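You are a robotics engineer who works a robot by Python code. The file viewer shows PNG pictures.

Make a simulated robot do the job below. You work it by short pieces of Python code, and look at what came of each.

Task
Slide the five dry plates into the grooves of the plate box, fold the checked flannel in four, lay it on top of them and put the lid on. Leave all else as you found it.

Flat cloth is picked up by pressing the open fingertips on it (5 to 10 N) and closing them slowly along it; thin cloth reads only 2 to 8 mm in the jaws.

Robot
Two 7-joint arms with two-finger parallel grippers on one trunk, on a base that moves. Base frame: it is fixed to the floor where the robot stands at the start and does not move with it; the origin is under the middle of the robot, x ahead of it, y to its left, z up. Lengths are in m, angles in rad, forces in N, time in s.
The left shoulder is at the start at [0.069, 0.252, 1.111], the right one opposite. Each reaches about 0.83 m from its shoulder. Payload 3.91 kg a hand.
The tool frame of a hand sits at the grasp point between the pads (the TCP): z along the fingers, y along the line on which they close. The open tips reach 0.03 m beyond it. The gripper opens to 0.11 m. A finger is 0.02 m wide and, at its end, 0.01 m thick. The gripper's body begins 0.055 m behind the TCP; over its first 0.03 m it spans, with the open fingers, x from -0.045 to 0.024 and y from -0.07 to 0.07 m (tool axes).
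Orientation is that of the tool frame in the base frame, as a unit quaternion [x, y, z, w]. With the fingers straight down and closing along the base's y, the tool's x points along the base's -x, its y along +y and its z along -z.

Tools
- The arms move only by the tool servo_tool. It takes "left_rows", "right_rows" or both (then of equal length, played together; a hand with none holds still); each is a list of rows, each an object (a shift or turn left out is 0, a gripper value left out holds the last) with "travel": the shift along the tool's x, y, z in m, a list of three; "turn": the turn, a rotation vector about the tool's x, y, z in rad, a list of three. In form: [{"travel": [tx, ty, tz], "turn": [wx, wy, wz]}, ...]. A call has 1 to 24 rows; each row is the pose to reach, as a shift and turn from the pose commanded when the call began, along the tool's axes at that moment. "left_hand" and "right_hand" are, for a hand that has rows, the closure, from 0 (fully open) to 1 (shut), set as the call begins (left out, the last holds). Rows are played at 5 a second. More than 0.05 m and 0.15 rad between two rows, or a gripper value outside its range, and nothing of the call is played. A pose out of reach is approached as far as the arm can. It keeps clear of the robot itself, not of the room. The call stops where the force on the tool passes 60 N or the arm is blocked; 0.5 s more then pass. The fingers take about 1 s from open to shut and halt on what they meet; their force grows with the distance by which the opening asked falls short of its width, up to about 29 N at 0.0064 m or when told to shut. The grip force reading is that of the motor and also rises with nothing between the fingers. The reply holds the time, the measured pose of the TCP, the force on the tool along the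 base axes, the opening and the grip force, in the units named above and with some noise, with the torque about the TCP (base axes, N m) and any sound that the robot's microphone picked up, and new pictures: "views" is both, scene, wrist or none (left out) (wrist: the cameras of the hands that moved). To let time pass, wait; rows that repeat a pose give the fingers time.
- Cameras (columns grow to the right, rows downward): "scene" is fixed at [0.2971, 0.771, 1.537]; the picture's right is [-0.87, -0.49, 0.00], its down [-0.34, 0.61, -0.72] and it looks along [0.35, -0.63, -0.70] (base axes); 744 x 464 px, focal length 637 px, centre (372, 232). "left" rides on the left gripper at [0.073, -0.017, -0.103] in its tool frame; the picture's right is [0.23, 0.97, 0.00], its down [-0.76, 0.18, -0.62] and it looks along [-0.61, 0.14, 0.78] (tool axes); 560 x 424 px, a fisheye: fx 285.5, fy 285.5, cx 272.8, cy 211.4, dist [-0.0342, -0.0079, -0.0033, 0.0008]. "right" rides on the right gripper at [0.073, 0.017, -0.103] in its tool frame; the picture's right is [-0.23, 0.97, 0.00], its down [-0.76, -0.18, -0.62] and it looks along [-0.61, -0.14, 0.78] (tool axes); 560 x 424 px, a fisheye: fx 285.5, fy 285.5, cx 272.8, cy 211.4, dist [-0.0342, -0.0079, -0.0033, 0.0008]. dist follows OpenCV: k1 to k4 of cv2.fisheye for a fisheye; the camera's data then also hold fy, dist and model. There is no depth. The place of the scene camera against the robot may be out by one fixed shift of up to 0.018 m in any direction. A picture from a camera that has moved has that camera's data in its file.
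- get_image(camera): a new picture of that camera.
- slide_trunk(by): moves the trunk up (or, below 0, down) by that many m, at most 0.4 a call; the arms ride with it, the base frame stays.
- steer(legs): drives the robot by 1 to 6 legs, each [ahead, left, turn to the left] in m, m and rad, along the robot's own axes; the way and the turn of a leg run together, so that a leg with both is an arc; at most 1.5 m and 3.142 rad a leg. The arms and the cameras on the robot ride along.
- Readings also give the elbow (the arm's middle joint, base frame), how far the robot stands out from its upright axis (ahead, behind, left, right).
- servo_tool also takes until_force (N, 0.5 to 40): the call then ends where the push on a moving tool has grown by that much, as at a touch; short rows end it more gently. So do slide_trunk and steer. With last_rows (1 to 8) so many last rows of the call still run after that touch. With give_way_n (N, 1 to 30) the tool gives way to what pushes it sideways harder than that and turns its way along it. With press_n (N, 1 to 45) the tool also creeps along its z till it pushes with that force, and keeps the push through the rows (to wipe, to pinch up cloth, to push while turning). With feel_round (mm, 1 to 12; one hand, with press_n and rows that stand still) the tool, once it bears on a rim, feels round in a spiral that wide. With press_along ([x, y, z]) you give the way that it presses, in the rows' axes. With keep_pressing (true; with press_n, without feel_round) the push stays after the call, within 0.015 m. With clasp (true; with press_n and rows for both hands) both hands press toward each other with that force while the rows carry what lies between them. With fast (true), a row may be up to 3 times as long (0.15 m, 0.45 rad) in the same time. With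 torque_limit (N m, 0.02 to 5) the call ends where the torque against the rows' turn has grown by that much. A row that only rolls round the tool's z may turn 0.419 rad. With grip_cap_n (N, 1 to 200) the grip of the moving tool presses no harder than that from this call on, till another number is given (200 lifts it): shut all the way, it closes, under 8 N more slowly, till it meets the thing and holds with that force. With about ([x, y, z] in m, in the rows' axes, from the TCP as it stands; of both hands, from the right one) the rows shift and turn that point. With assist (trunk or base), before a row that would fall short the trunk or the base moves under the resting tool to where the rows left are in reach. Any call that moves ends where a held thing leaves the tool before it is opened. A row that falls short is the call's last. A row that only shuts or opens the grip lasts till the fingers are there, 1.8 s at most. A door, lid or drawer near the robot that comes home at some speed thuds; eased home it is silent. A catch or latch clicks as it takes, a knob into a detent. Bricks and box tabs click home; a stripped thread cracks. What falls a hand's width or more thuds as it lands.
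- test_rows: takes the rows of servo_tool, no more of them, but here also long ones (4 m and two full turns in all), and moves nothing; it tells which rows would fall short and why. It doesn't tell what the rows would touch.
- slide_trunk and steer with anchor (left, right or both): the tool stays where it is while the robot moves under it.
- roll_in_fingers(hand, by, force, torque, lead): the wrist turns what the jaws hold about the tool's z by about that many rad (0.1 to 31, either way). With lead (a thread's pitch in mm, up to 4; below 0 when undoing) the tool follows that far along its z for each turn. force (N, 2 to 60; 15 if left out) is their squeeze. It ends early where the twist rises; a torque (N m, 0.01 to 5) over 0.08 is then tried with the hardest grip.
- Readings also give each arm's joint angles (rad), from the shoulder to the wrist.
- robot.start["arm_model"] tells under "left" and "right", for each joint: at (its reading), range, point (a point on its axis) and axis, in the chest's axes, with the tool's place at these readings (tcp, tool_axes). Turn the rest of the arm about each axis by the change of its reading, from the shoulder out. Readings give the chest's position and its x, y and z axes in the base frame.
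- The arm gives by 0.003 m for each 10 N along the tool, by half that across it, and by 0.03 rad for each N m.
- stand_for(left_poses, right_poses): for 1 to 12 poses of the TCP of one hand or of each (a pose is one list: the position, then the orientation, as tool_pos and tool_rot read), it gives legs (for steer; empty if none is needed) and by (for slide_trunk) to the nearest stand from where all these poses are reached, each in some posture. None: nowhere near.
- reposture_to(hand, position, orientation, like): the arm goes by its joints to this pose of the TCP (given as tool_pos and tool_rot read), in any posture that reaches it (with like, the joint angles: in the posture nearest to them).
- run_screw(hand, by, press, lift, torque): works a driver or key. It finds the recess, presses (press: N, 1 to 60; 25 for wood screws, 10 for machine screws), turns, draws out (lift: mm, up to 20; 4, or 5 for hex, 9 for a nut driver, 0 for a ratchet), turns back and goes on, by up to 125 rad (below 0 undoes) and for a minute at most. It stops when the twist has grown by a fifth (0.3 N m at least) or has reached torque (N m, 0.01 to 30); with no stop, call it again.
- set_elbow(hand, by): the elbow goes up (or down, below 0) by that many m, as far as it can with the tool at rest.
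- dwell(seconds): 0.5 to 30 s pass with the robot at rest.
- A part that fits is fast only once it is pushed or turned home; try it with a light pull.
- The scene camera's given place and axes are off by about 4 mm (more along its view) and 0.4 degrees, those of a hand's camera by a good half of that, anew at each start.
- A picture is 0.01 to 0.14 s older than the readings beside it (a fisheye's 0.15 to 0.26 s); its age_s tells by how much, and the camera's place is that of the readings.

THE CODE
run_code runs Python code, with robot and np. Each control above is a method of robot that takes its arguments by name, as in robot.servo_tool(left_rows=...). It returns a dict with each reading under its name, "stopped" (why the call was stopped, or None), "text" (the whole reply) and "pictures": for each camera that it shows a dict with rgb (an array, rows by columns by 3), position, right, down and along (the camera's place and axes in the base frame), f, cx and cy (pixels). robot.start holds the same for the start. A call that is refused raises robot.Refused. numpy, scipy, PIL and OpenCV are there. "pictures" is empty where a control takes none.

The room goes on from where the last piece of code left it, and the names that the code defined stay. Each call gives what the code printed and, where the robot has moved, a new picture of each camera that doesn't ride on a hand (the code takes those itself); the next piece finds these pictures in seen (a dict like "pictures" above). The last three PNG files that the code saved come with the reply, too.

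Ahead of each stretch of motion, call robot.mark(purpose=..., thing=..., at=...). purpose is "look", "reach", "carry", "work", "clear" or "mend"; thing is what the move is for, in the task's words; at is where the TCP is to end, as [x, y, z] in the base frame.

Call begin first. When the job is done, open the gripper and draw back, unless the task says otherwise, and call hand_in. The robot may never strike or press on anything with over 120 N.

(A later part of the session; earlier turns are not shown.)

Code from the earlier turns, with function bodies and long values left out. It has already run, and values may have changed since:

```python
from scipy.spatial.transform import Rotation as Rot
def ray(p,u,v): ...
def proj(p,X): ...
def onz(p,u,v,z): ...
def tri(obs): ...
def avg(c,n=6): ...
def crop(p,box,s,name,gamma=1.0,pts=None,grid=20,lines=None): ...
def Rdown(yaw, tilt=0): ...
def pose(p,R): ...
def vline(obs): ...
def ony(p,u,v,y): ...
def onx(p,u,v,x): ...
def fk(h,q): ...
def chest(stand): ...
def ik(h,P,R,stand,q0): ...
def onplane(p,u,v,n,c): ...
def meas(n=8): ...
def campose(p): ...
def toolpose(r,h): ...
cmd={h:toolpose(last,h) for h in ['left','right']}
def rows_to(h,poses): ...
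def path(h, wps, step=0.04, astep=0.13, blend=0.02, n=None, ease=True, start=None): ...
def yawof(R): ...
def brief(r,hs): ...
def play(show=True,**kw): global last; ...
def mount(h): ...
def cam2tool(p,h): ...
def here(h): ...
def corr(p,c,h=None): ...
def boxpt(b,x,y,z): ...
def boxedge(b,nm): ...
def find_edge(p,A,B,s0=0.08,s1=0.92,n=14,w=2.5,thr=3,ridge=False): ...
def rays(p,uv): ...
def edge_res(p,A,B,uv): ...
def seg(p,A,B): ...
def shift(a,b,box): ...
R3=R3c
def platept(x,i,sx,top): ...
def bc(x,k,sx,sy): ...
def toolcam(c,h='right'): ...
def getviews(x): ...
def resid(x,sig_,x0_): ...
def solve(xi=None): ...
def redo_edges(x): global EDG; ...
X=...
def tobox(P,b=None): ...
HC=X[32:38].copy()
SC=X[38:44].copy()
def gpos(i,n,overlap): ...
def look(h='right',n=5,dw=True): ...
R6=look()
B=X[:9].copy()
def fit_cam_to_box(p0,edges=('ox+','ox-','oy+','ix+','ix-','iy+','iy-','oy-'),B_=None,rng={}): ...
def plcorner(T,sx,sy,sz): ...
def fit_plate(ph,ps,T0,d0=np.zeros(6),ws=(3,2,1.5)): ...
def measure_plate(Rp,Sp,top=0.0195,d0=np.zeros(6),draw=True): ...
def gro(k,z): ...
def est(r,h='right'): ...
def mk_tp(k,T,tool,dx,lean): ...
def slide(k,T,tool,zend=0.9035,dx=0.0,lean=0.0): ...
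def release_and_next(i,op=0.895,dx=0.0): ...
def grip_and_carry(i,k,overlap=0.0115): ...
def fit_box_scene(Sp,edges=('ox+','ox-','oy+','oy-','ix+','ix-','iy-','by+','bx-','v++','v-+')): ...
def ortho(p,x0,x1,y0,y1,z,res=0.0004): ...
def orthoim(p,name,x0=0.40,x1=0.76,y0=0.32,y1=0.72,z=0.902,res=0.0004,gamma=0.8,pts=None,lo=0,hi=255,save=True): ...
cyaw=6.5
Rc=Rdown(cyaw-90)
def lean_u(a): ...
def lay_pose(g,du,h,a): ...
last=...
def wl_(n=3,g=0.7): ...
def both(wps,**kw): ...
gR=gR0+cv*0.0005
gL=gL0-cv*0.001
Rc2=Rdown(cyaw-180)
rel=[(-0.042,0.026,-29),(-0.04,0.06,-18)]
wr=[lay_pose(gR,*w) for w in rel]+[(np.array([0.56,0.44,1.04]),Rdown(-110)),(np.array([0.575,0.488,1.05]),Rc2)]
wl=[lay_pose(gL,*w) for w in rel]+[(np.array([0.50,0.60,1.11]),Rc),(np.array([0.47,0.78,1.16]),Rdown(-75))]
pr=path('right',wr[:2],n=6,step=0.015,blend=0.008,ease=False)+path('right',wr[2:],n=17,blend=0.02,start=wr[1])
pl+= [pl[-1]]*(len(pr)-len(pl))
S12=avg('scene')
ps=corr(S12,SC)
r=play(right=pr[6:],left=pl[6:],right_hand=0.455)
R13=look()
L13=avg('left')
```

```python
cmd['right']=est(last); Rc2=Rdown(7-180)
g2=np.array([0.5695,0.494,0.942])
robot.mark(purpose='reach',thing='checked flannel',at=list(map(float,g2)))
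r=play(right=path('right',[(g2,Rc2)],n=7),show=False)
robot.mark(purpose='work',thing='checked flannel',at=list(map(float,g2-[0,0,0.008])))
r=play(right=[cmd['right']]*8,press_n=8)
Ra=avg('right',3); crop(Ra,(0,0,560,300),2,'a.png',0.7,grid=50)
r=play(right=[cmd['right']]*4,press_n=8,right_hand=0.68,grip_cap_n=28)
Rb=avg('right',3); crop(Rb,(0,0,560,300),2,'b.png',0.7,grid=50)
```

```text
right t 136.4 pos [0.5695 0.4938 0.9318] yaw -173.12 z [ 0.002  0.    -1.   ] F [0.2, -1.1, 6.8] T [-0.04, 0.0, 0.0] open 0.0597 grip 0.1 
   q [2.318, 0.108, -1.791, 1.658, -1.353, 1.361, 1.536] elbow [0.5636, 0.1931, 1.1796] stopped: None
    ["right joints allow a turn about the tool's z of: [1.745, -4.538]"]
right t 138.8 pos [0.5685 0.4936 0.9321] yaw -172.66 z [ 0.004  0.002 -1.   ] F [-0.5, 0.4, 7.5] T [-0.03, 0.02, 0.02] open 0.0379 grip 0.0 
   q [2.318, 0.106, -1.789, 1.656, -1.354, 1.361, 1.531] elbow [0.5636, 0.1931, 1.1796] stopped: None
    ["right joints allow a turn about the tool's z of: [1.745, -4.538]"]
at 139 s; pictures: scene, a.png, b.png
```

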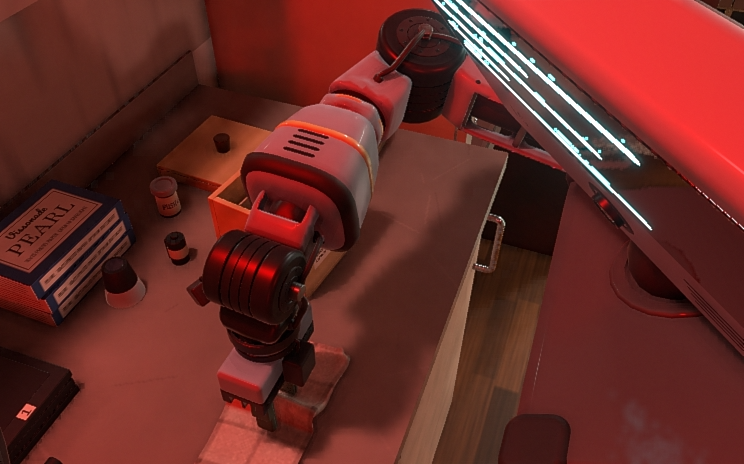

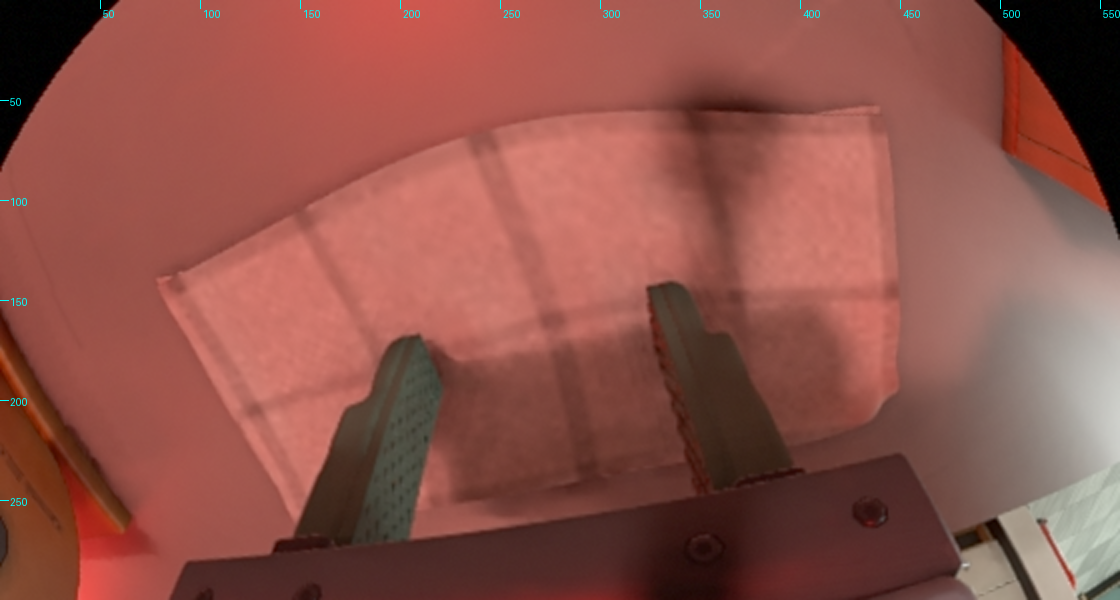

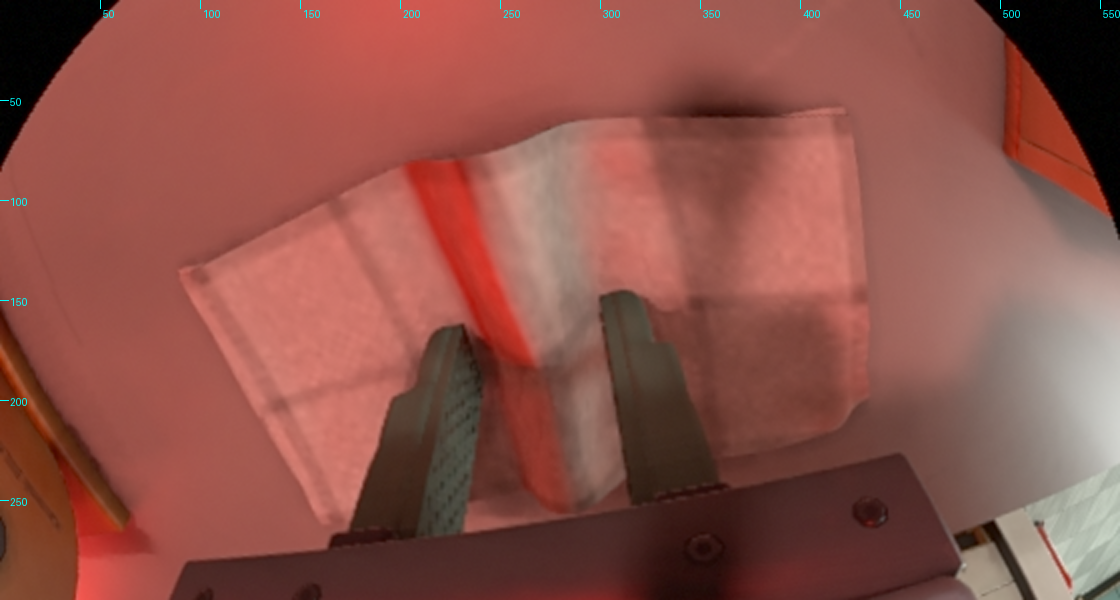

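```python
r=play(right=[cmd['right']]*6,press_n=7,right_hand=1.0,grip_cap_n=28)
Rb=look(); crop(Rb,(0,0,560,300),2,'a.png',0.7,grid=50); orthoim(corr(Rb,HC,'right'),'b.png',lo=40,hi=230,z=0.904)
```

```text
right t 141.0 pos [0.5685 0.4933 0.9321] yaw -173.12 z [ 0.004  0.004 -1.   ] F [0.2, 1.3, 7.0] T [0.03, -0.04, -0.02] open 0.0076 grip 20.1 
   q [2.318, 0.108, -1.789, 1.658, -1.353, 1.361, 1.538] elbow [0.5646, 0.1917, 1.1793] stopped: None
    ["right joints allow a turn about the tool's z of: [1.745, -4.538]"]
tool [0.5693 0.4942 0.9339] yaw -172.99 [ 0.0034  0.0025 -1.    ]
at 142 s; pictures: scene, a.png, b.png
```

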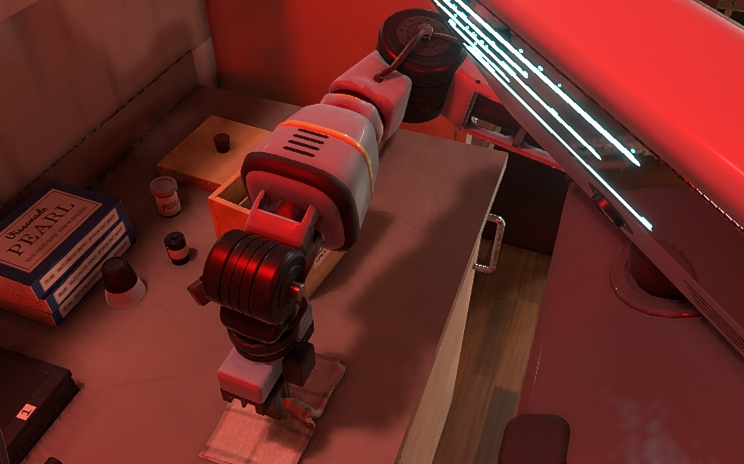

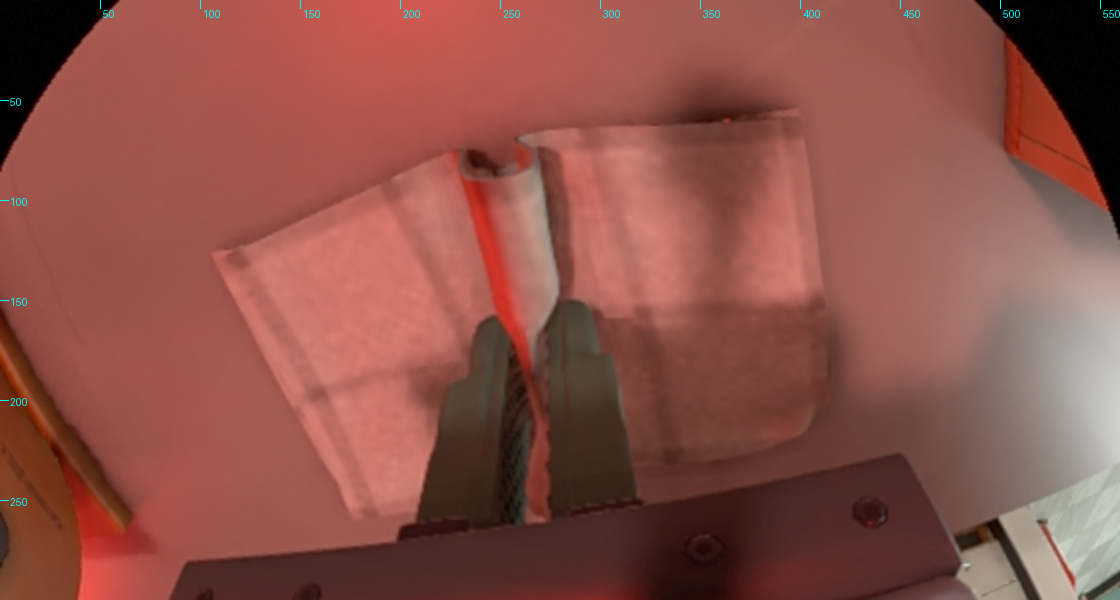

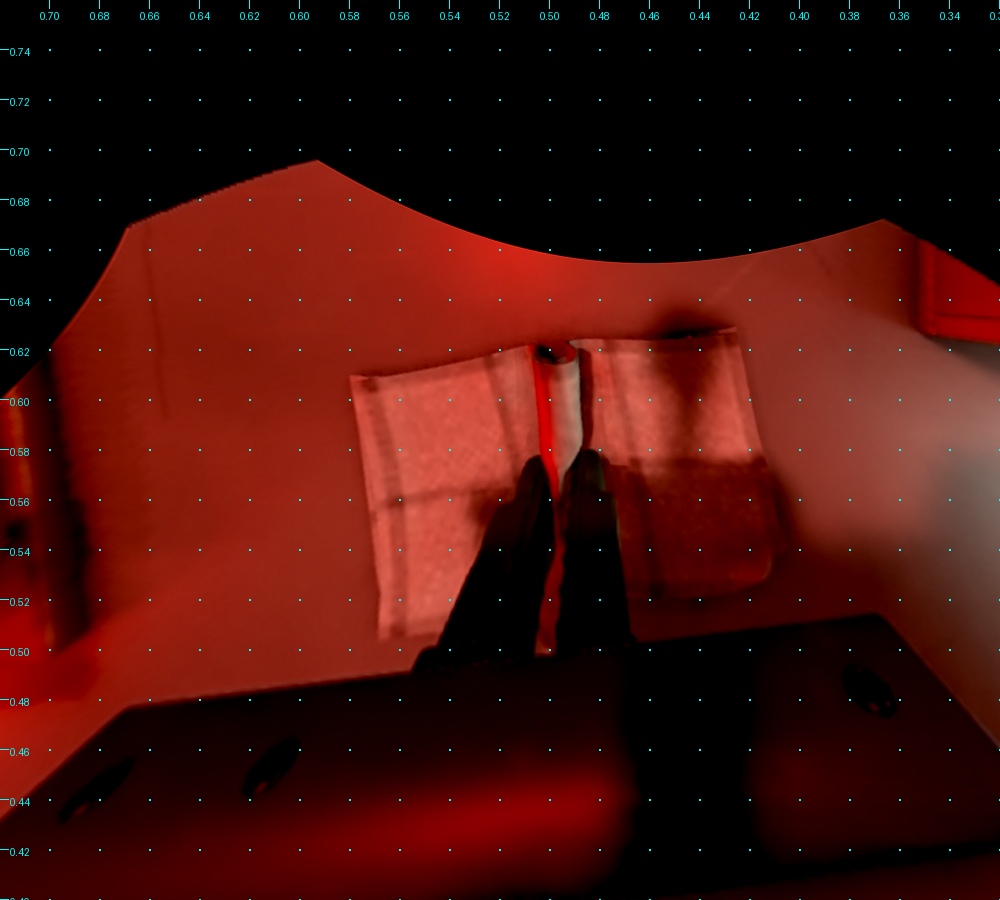

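```python
cmd['right']=(np.array([0.569,0.4938,0.931]),Rc2)
robot.mark(purpose='work',thing='checked flannel',at=[0.575,0.485,1.06])
r=play(right=path('right',[(np.array([0.569,0.4938,1.02]),Rc2),(np.array([0.575,0.485,1.06]),Rc2)],n=12,step=0.02,blend=0.01))
Rb=look(); crop(Rb,(120,0,420,300),3,'a.png',0.7,grid=50); S14=avg('scene'); crop(S14,(180,280,380,464),5,'b.png',0.6)
Lb=avg('left'); crop(Lb,(100,100,460,300),3,'c.png',0.6,grid=50)
```

```text
right t 144.4 pos [0.5727 0.485  1.0573] yaw -173.00 z [ 0.  0. -1.] F [0.5, 0.5, -0.3] T [-0.02, 0.01, 0.02] open 0.0075 grip 19.7 
   q [2.482, 0.14, -1.628, 1.573, -1.176, 1.571, 1.459] elbow [0.5476, 0.1788, 1.2323] stopped: None
    ["right joints allow a turn about the tool's z of: [1.92, -4.538]"]
tool [0.5735 0.4849 1.0594] yaw -173.03 [ 0.0004  0.0006 -1.    ]
at 146 s; pictures: scene, a.png, b.png, c.png
```

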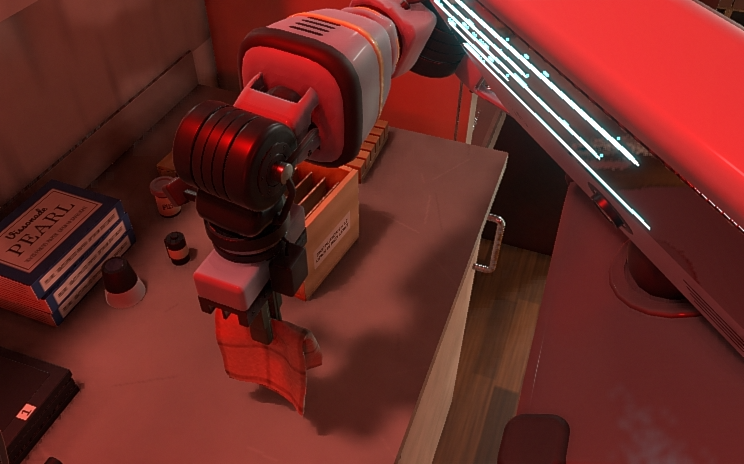

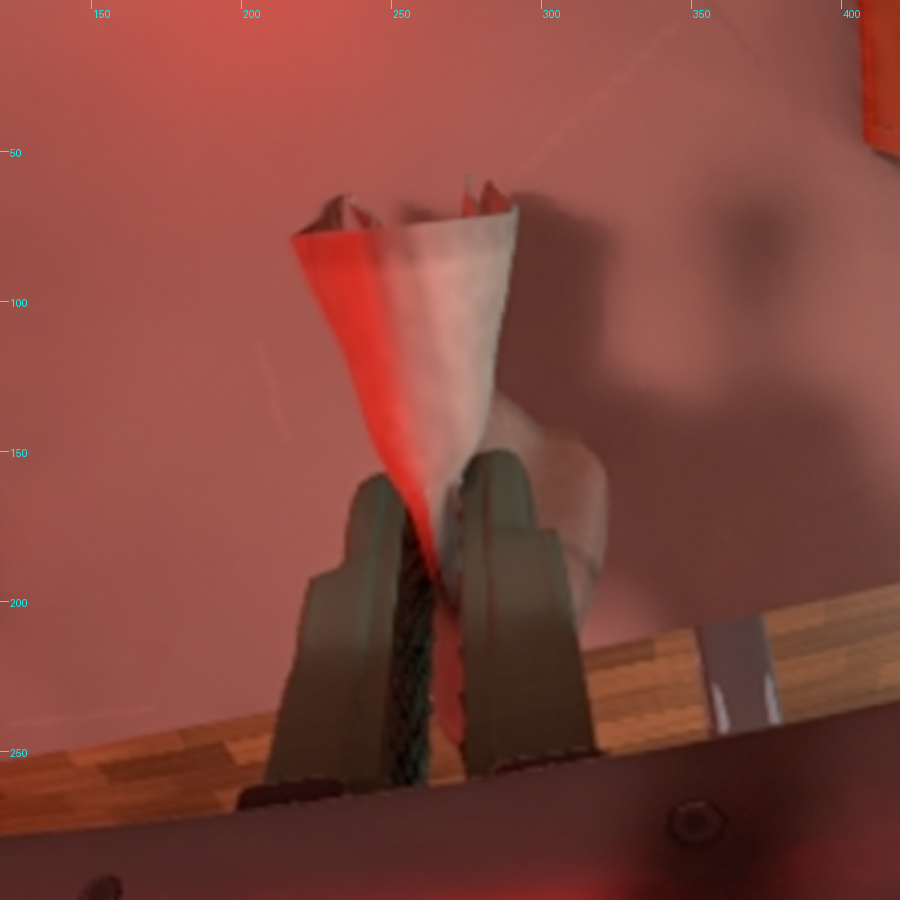

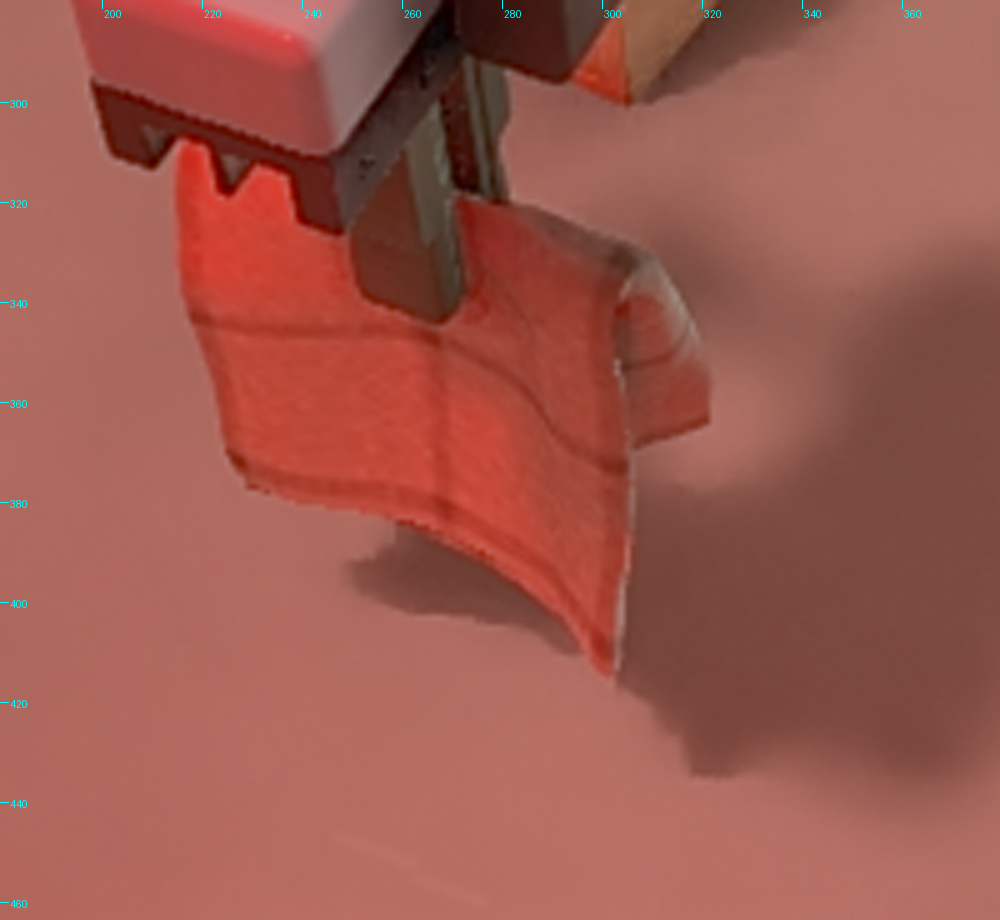

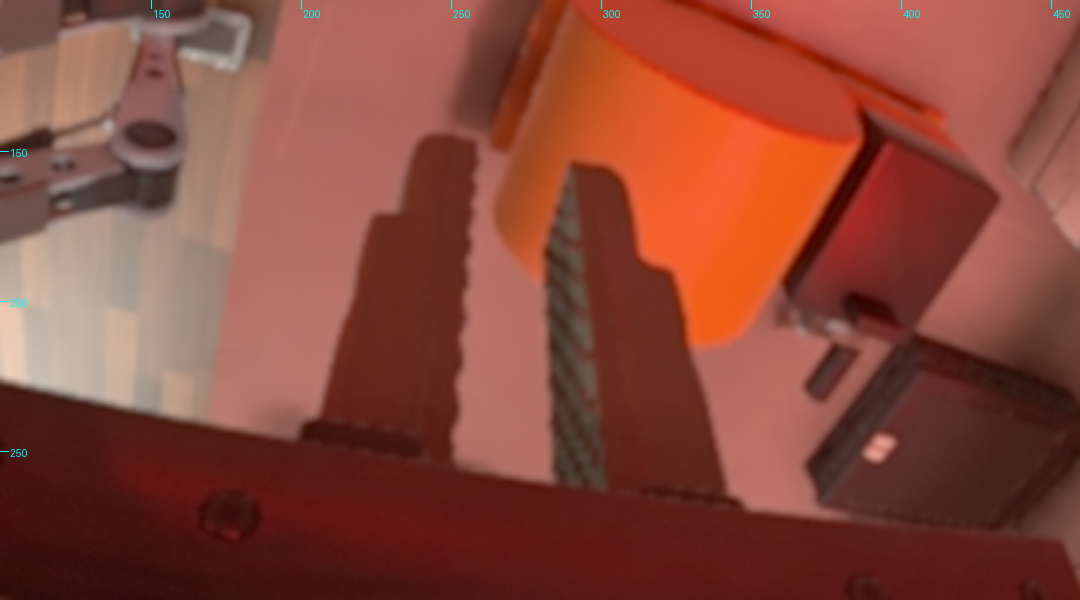

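```python
cmd['right']=est(last)
Rb2=Rdown(np.degrees(B[2])-180)
def bpose(y,ztip,a,dx=-0.001):
    R=Rot.from_rotvec(np.array([np.cos(B[2]),np.sin(B[2]),0])*np.radians(a))*Rb2   # a>0: top of the hand toward -y
    return (boxpt(B,dx,y,ztip)-R.apply([0,0,0.03]),R)
print(bpose(-0.029,1.015,30)[1].apply([0,0,1]))
w1=[(np.array([0.675,0.455,1.074]),Rb2),bpose(0.135,1.044,0),bpose(0.06,1.044,5),bpose(0.03,1.040,10)]
p1=path('right',w1,step=0.018,blend=0.02); print(len(p1))
w2=[bpose(-0.01,1.028,21),bpose(-0.03,1.016,30)]
print(robot.test_rows(right_rows=rows_to('right',w1+w2))['text'])
robot.mark(purpose='carry',thing='checked flannel',at=list(map(float,w2[-1][0])))
r=play(right=p1)
Rb=look(); crop(Rb,(60,0,460,300),3,'a.png',0.7,grid=50); S15=avg('scene'); crop(S15,(170,110,380,310),5,'b.png',0.6)
```

```text
[-0.0019  0.5    -0.866 ]
16
every row is in reach
right t 149.2 pos [0.6953 0.3074 1.0694] yaw -179.54 z [-0.001  0.173 -0.985] F [0.5, -0.2, 0.5] T [-0.01, 0.02, 0.01] open 0.0076 grip 20.0 
   q [2.423, 0.639, -1.623, 1.574, -1.216, 1.566, 1.103] elbow [0.5351, 0.0165, 1.2014] stopped: None
    ["right joints allow a turn about the tool's z of: [1.92, -4.189]"]
tool [0.6959 0.3057 1.0709] yaw -179.40 [-0.0022  0.1714 -0.9852]
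at 150 s; pictures: scene, a.png, b.png
```

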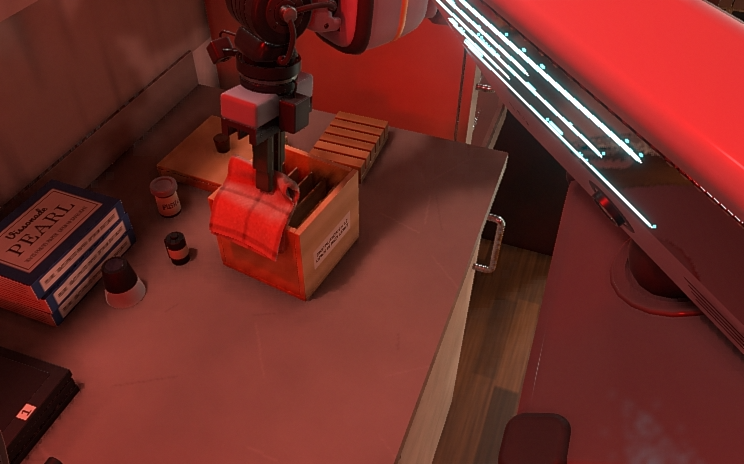

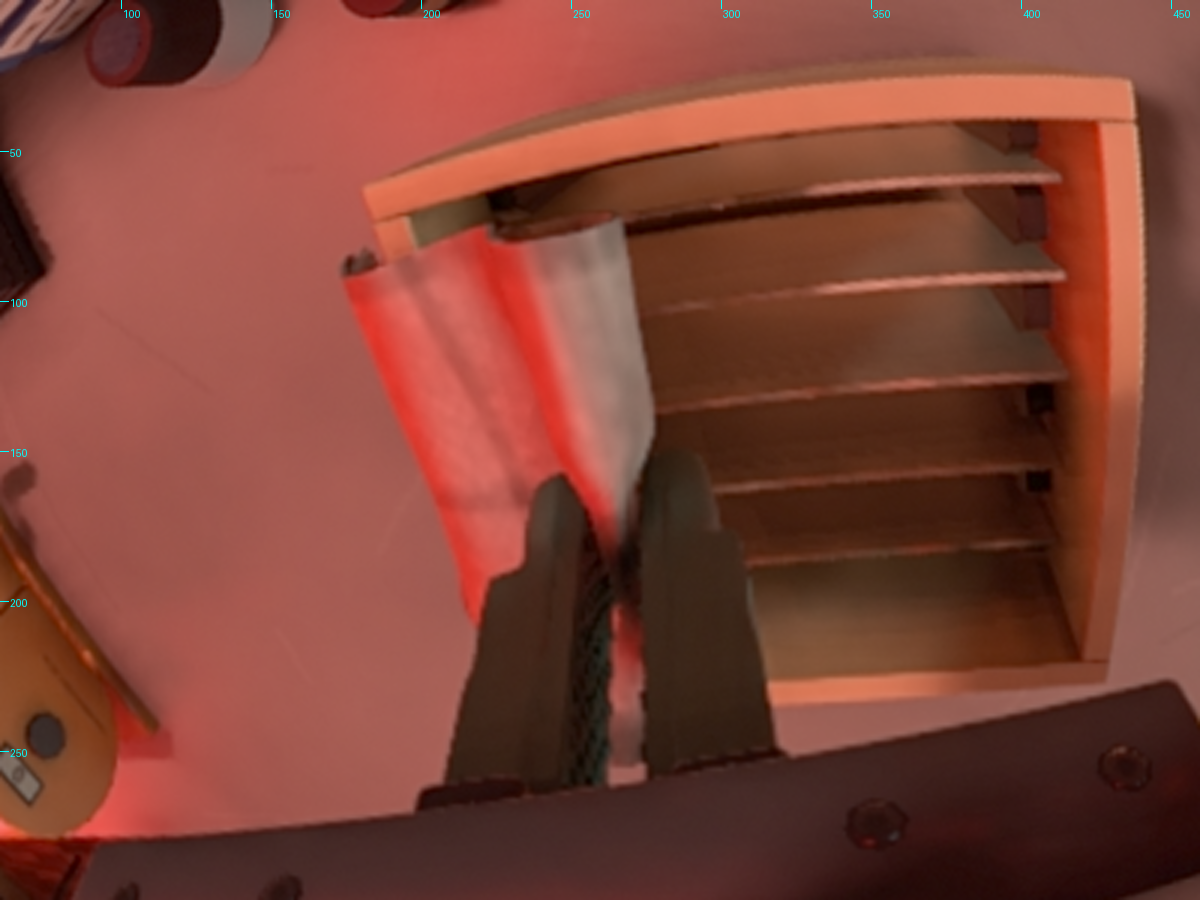

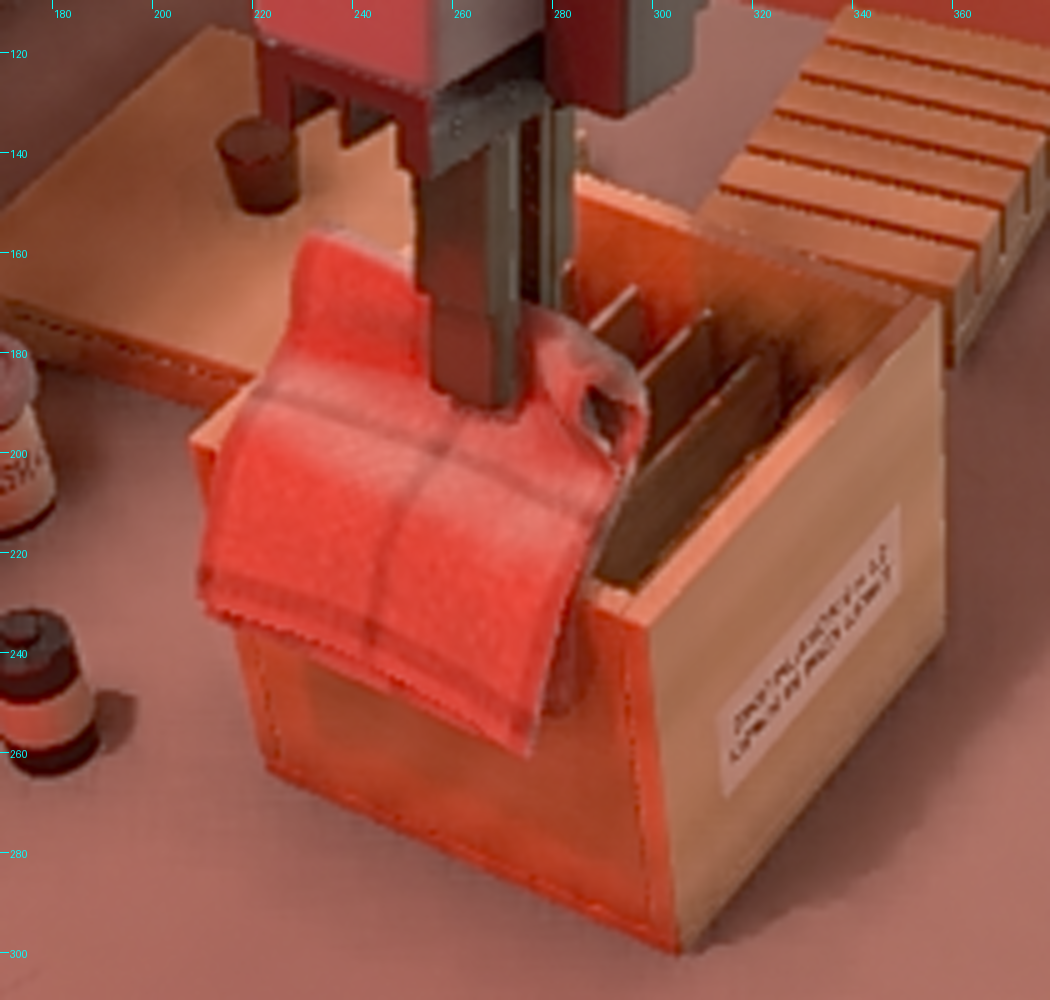

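```python
w2=[bpose(-0.01,1.029,21,dx=-0.002),bpose(-0.031,1.016,30,dx=-0.002)]
robot.mark(purpose='carry',thing='checked flannel',at=list(map(float,w2[-1][0])))
r=play(right=path('right',w2,n=11,step=0.01,blend=0.006),until_force=4)
Rb=look(); crop(Rb,(60,0,460,300),3,'a.png',0.7,grid=50); S15=avg('scene'); crop(S15,(170,110,380,310),5,'b.png',0.6)
```

```text
right t 153.6 pos [0.694  0.2372 1.0426] yaw -179.58 z [ 0.     0.497 -0.868] F [0.3, 0.2, 0.4] T [0.0, -0.01, -0.01] open 0.0076 grip 19.8 
   q [2.286, 0.981, -1.55, 1.721, -1.108, 1.326, 0.894] elbow [0.4843, -0.0802, 1.1512] stopped: None
    ["right joints allow a turn about the tool's z of: [2.443, -3.84]"]
tool [0.6947 0.2361 1.0441] yaw -179.63 [ 0.0024  0.498  -0.8672]
at 154 s; pictures: scene, a.png, b.png
```

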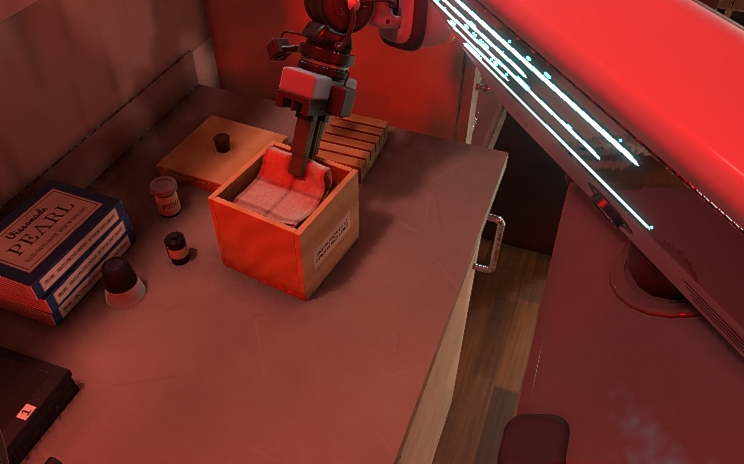

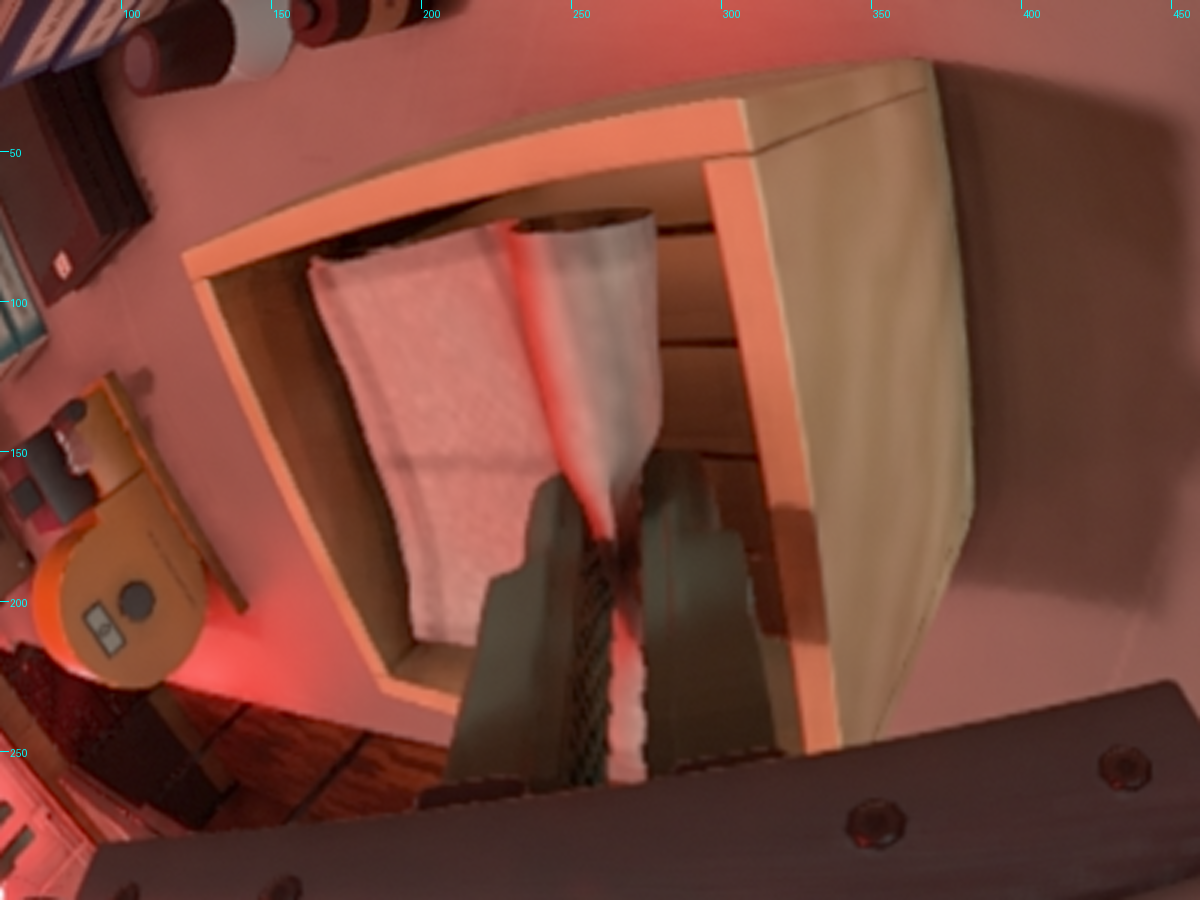

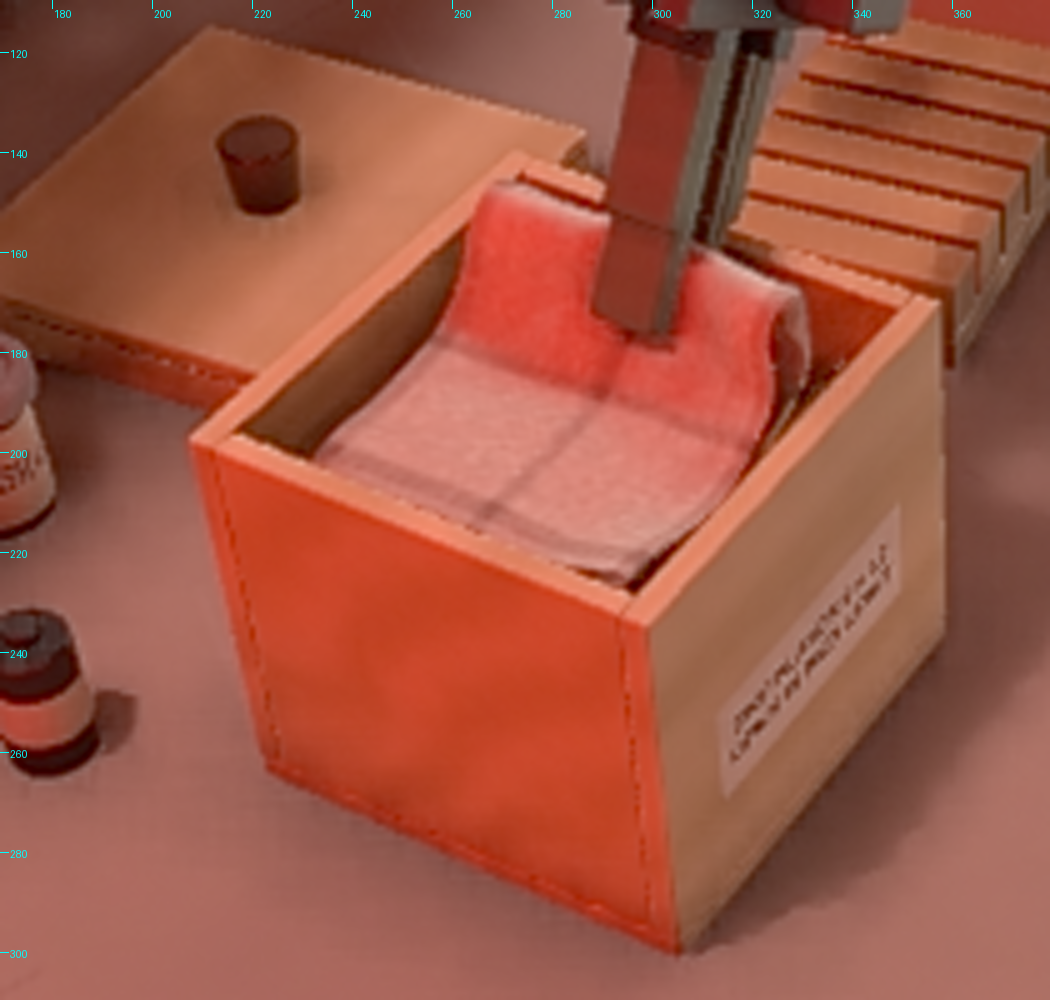

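```python
p=corr(Rb,HC,'right'); ps=corr(S15,SC)
for z in (1.002,1.008): print(z,[tobox(onz(p,*uv,z),B) for uv in [(163,86),(187,155),(197,213),(218,215)]],[tobox(onz(ps,*uv,z),B) for uv in [(233,200),(263,213),(294,224)]])
print('ridge far end',tobox(tri([(p,255,77),(ps,269,146)])[0],B))
print('rim',[tobox(onz(p,*uv,B[7]),B) for uv in [(131,91),(294.5,53),(191,226)]])
```

```text
1.002 [array([0.0527, 0.0505, 1.002 ]), array([-0.0041,  0.0534,  1.002 ]), array([-0.0659,  0.0747,  1.002 ]), array([-0.0622,  0.0465,  1.002 ])] [array([0.0526, 0.0414, 1.002 ]), array([0.0049, 0.0426, 1.002 ]), array([-0.0399,  0.0403,  1.002 ])]
1.008 [array([0.0537, 0.0424, 1.008 ]), array([-0.0002,  0.0451,  1.008 ]), array([-0.059 ,  0.0654,  1.008 ]), array([-0.0554,  0.0386,  1.008 ])] [array([0.0476, 0.0464, 1.008 ]), array([0.0004, 0.0476, 1.008 ]), array([-0.0439,  0.0453,  1.008 ])]
ridge far end [ 0.0537 -0.0454  1.0303]
rim [array([0.0592, 0.0611, 1.0211]), array([ 0.0592, -0.0606,  1.0211]), array([-0.062 ,  0.0626,  1.0211])]
at 154 s; pictures: none, as the robot has not moved
```

```python
e=bpose(-0.027,1.0125,31,dx=-0.003)
robot.mark(purpose='carry',thing='checked flannel',at=list(map(float,e[0])))
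r=play(right=path('right',[e],n=3),until_force=4,show=False); print(r['stopped'],r['right_force'])
robot.mark(purpose='clear',thing='checked flannel',at=list(map(float,bpose(-0.05,1.055,25)[0])))
r=play(right=[cmd['right']],right_hand=0.84,grip_cap_n=200,show=False); print(r['right_opening'],r['right_force'])
r=play(right=path('right',[bpose(-0.043,1.037,31,dx=-0.003),bpose(-0.053,1.062,24,dx=0.0)],n=7,step=0.012,blend=0.006))
Rb=look(); crop(Rb,(60,0,460,300),3,'a.png',0.7,grid=50); S16=avg('scene'); crop(S16,(170,110,380,310),5,'b.png',0.6)
```

```text
None [0.5, 0.2, 0.2]
0.0177 [-0.3, 0.4, 0.5]
right t 157.2 pos [0.6975 0.216  1.0901] yaw -179.73 z [ 0.001  0.405 -0.914] F [0.0, 0.0, -0.3] T [-0.01, 0.01, 0.0] open 0.0177 grip 0.1 
   q [2.386, 0.939, -1.527, 1.635, -1.108, 1.517, 0.911] elbow [0.4865, -0.0668, 1.1711] stopped: None
    ["right joints allow a turn about the tool's z of: [2.269, -4.014]"]
tool [0.698  0.2177 1.0906] yaw -179.81 [-0.0009  0.4044 -0.9146]
at 158 s; pictures: scene, a.png, b.png
```

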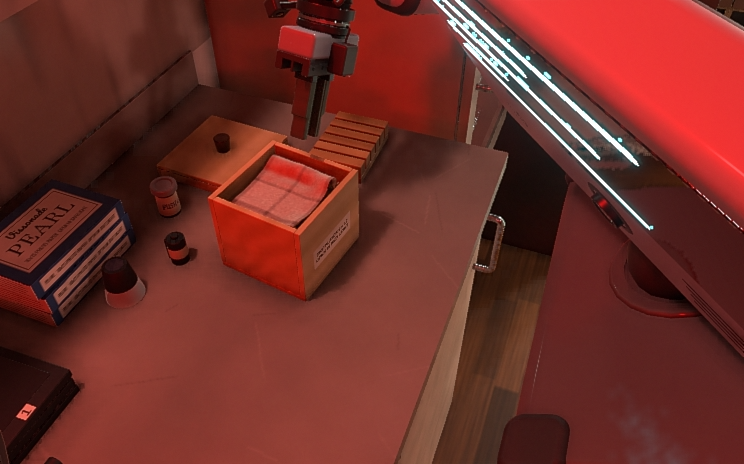

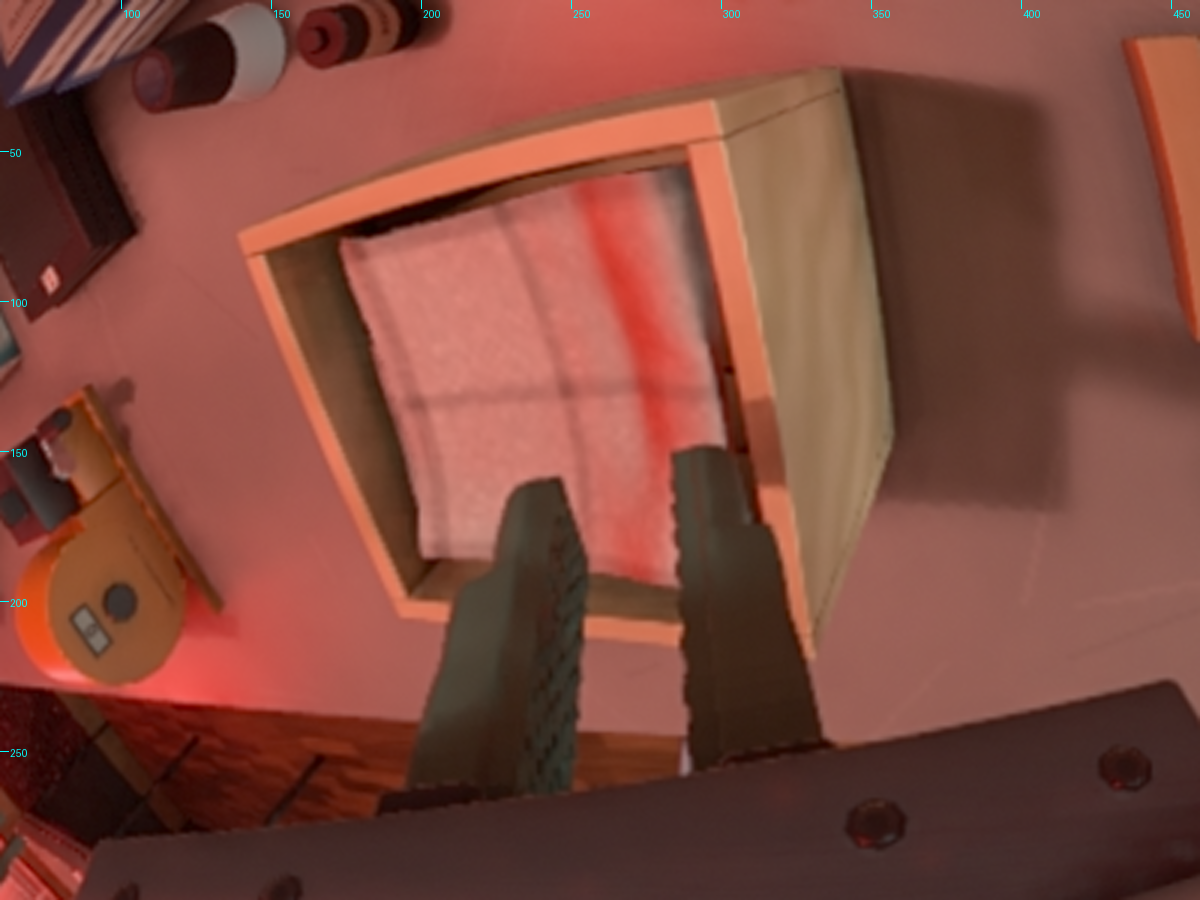

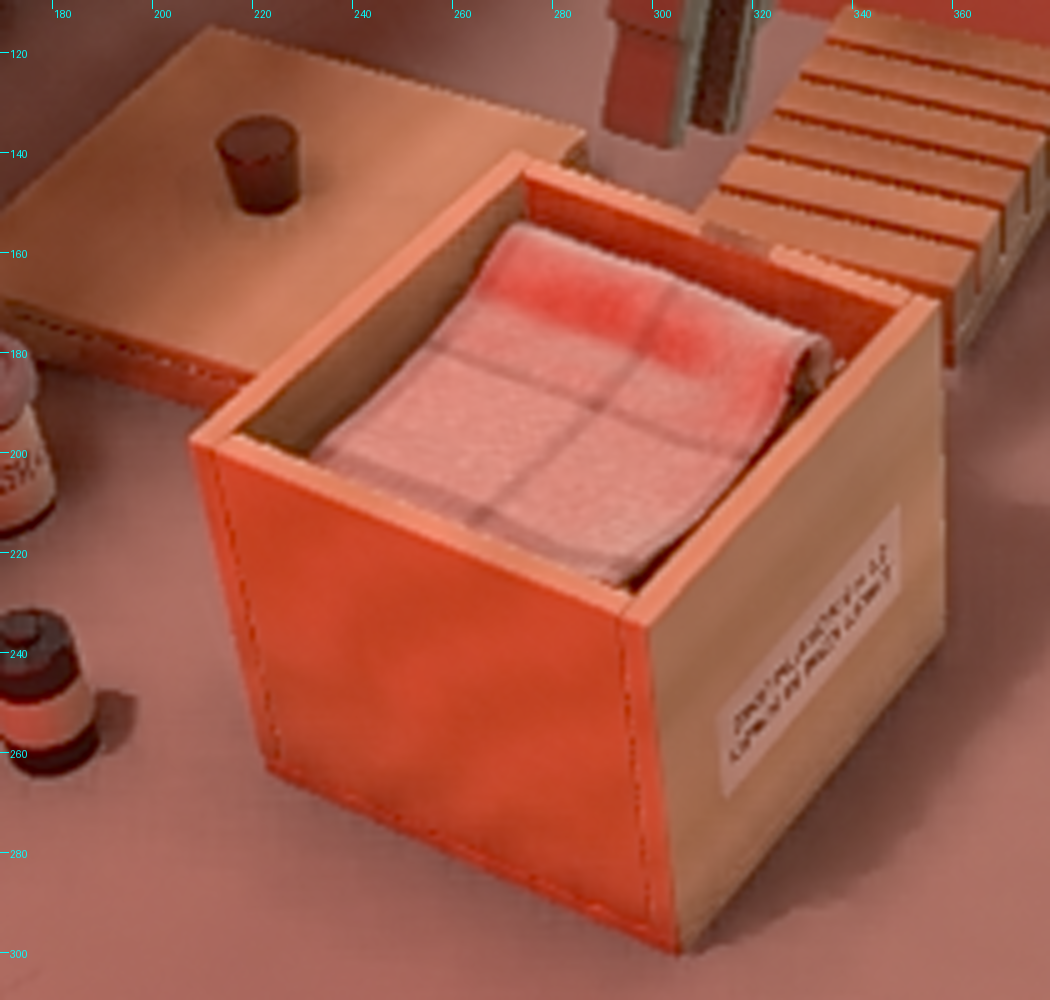

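```python
print('box moved',fit_box_scene(S16,edges=('ox+','ox-','oy+','oy-','by+','bx-','v++','v-+')))
c6,_=fit_cam_to_box(R6,B_=X[:9],rng={'iy-':(0.65,0.95),'oy-':(0.65,0.95)}); p6=corr(R6,HC+c6,'right')
crop(p6,(350,60,560,260),5,'a.png',0.6); crop(corr(R3,HC,'right'),(60,0,320,70),5,'b.png',0.6)
crop(S16,(145,105,300,205),8,'c.png',0.6,grid=10)
```

```text
box moved [0.0001 0.     0.0003]
at 158 s; pictures: a.png, b.png, c.png
```

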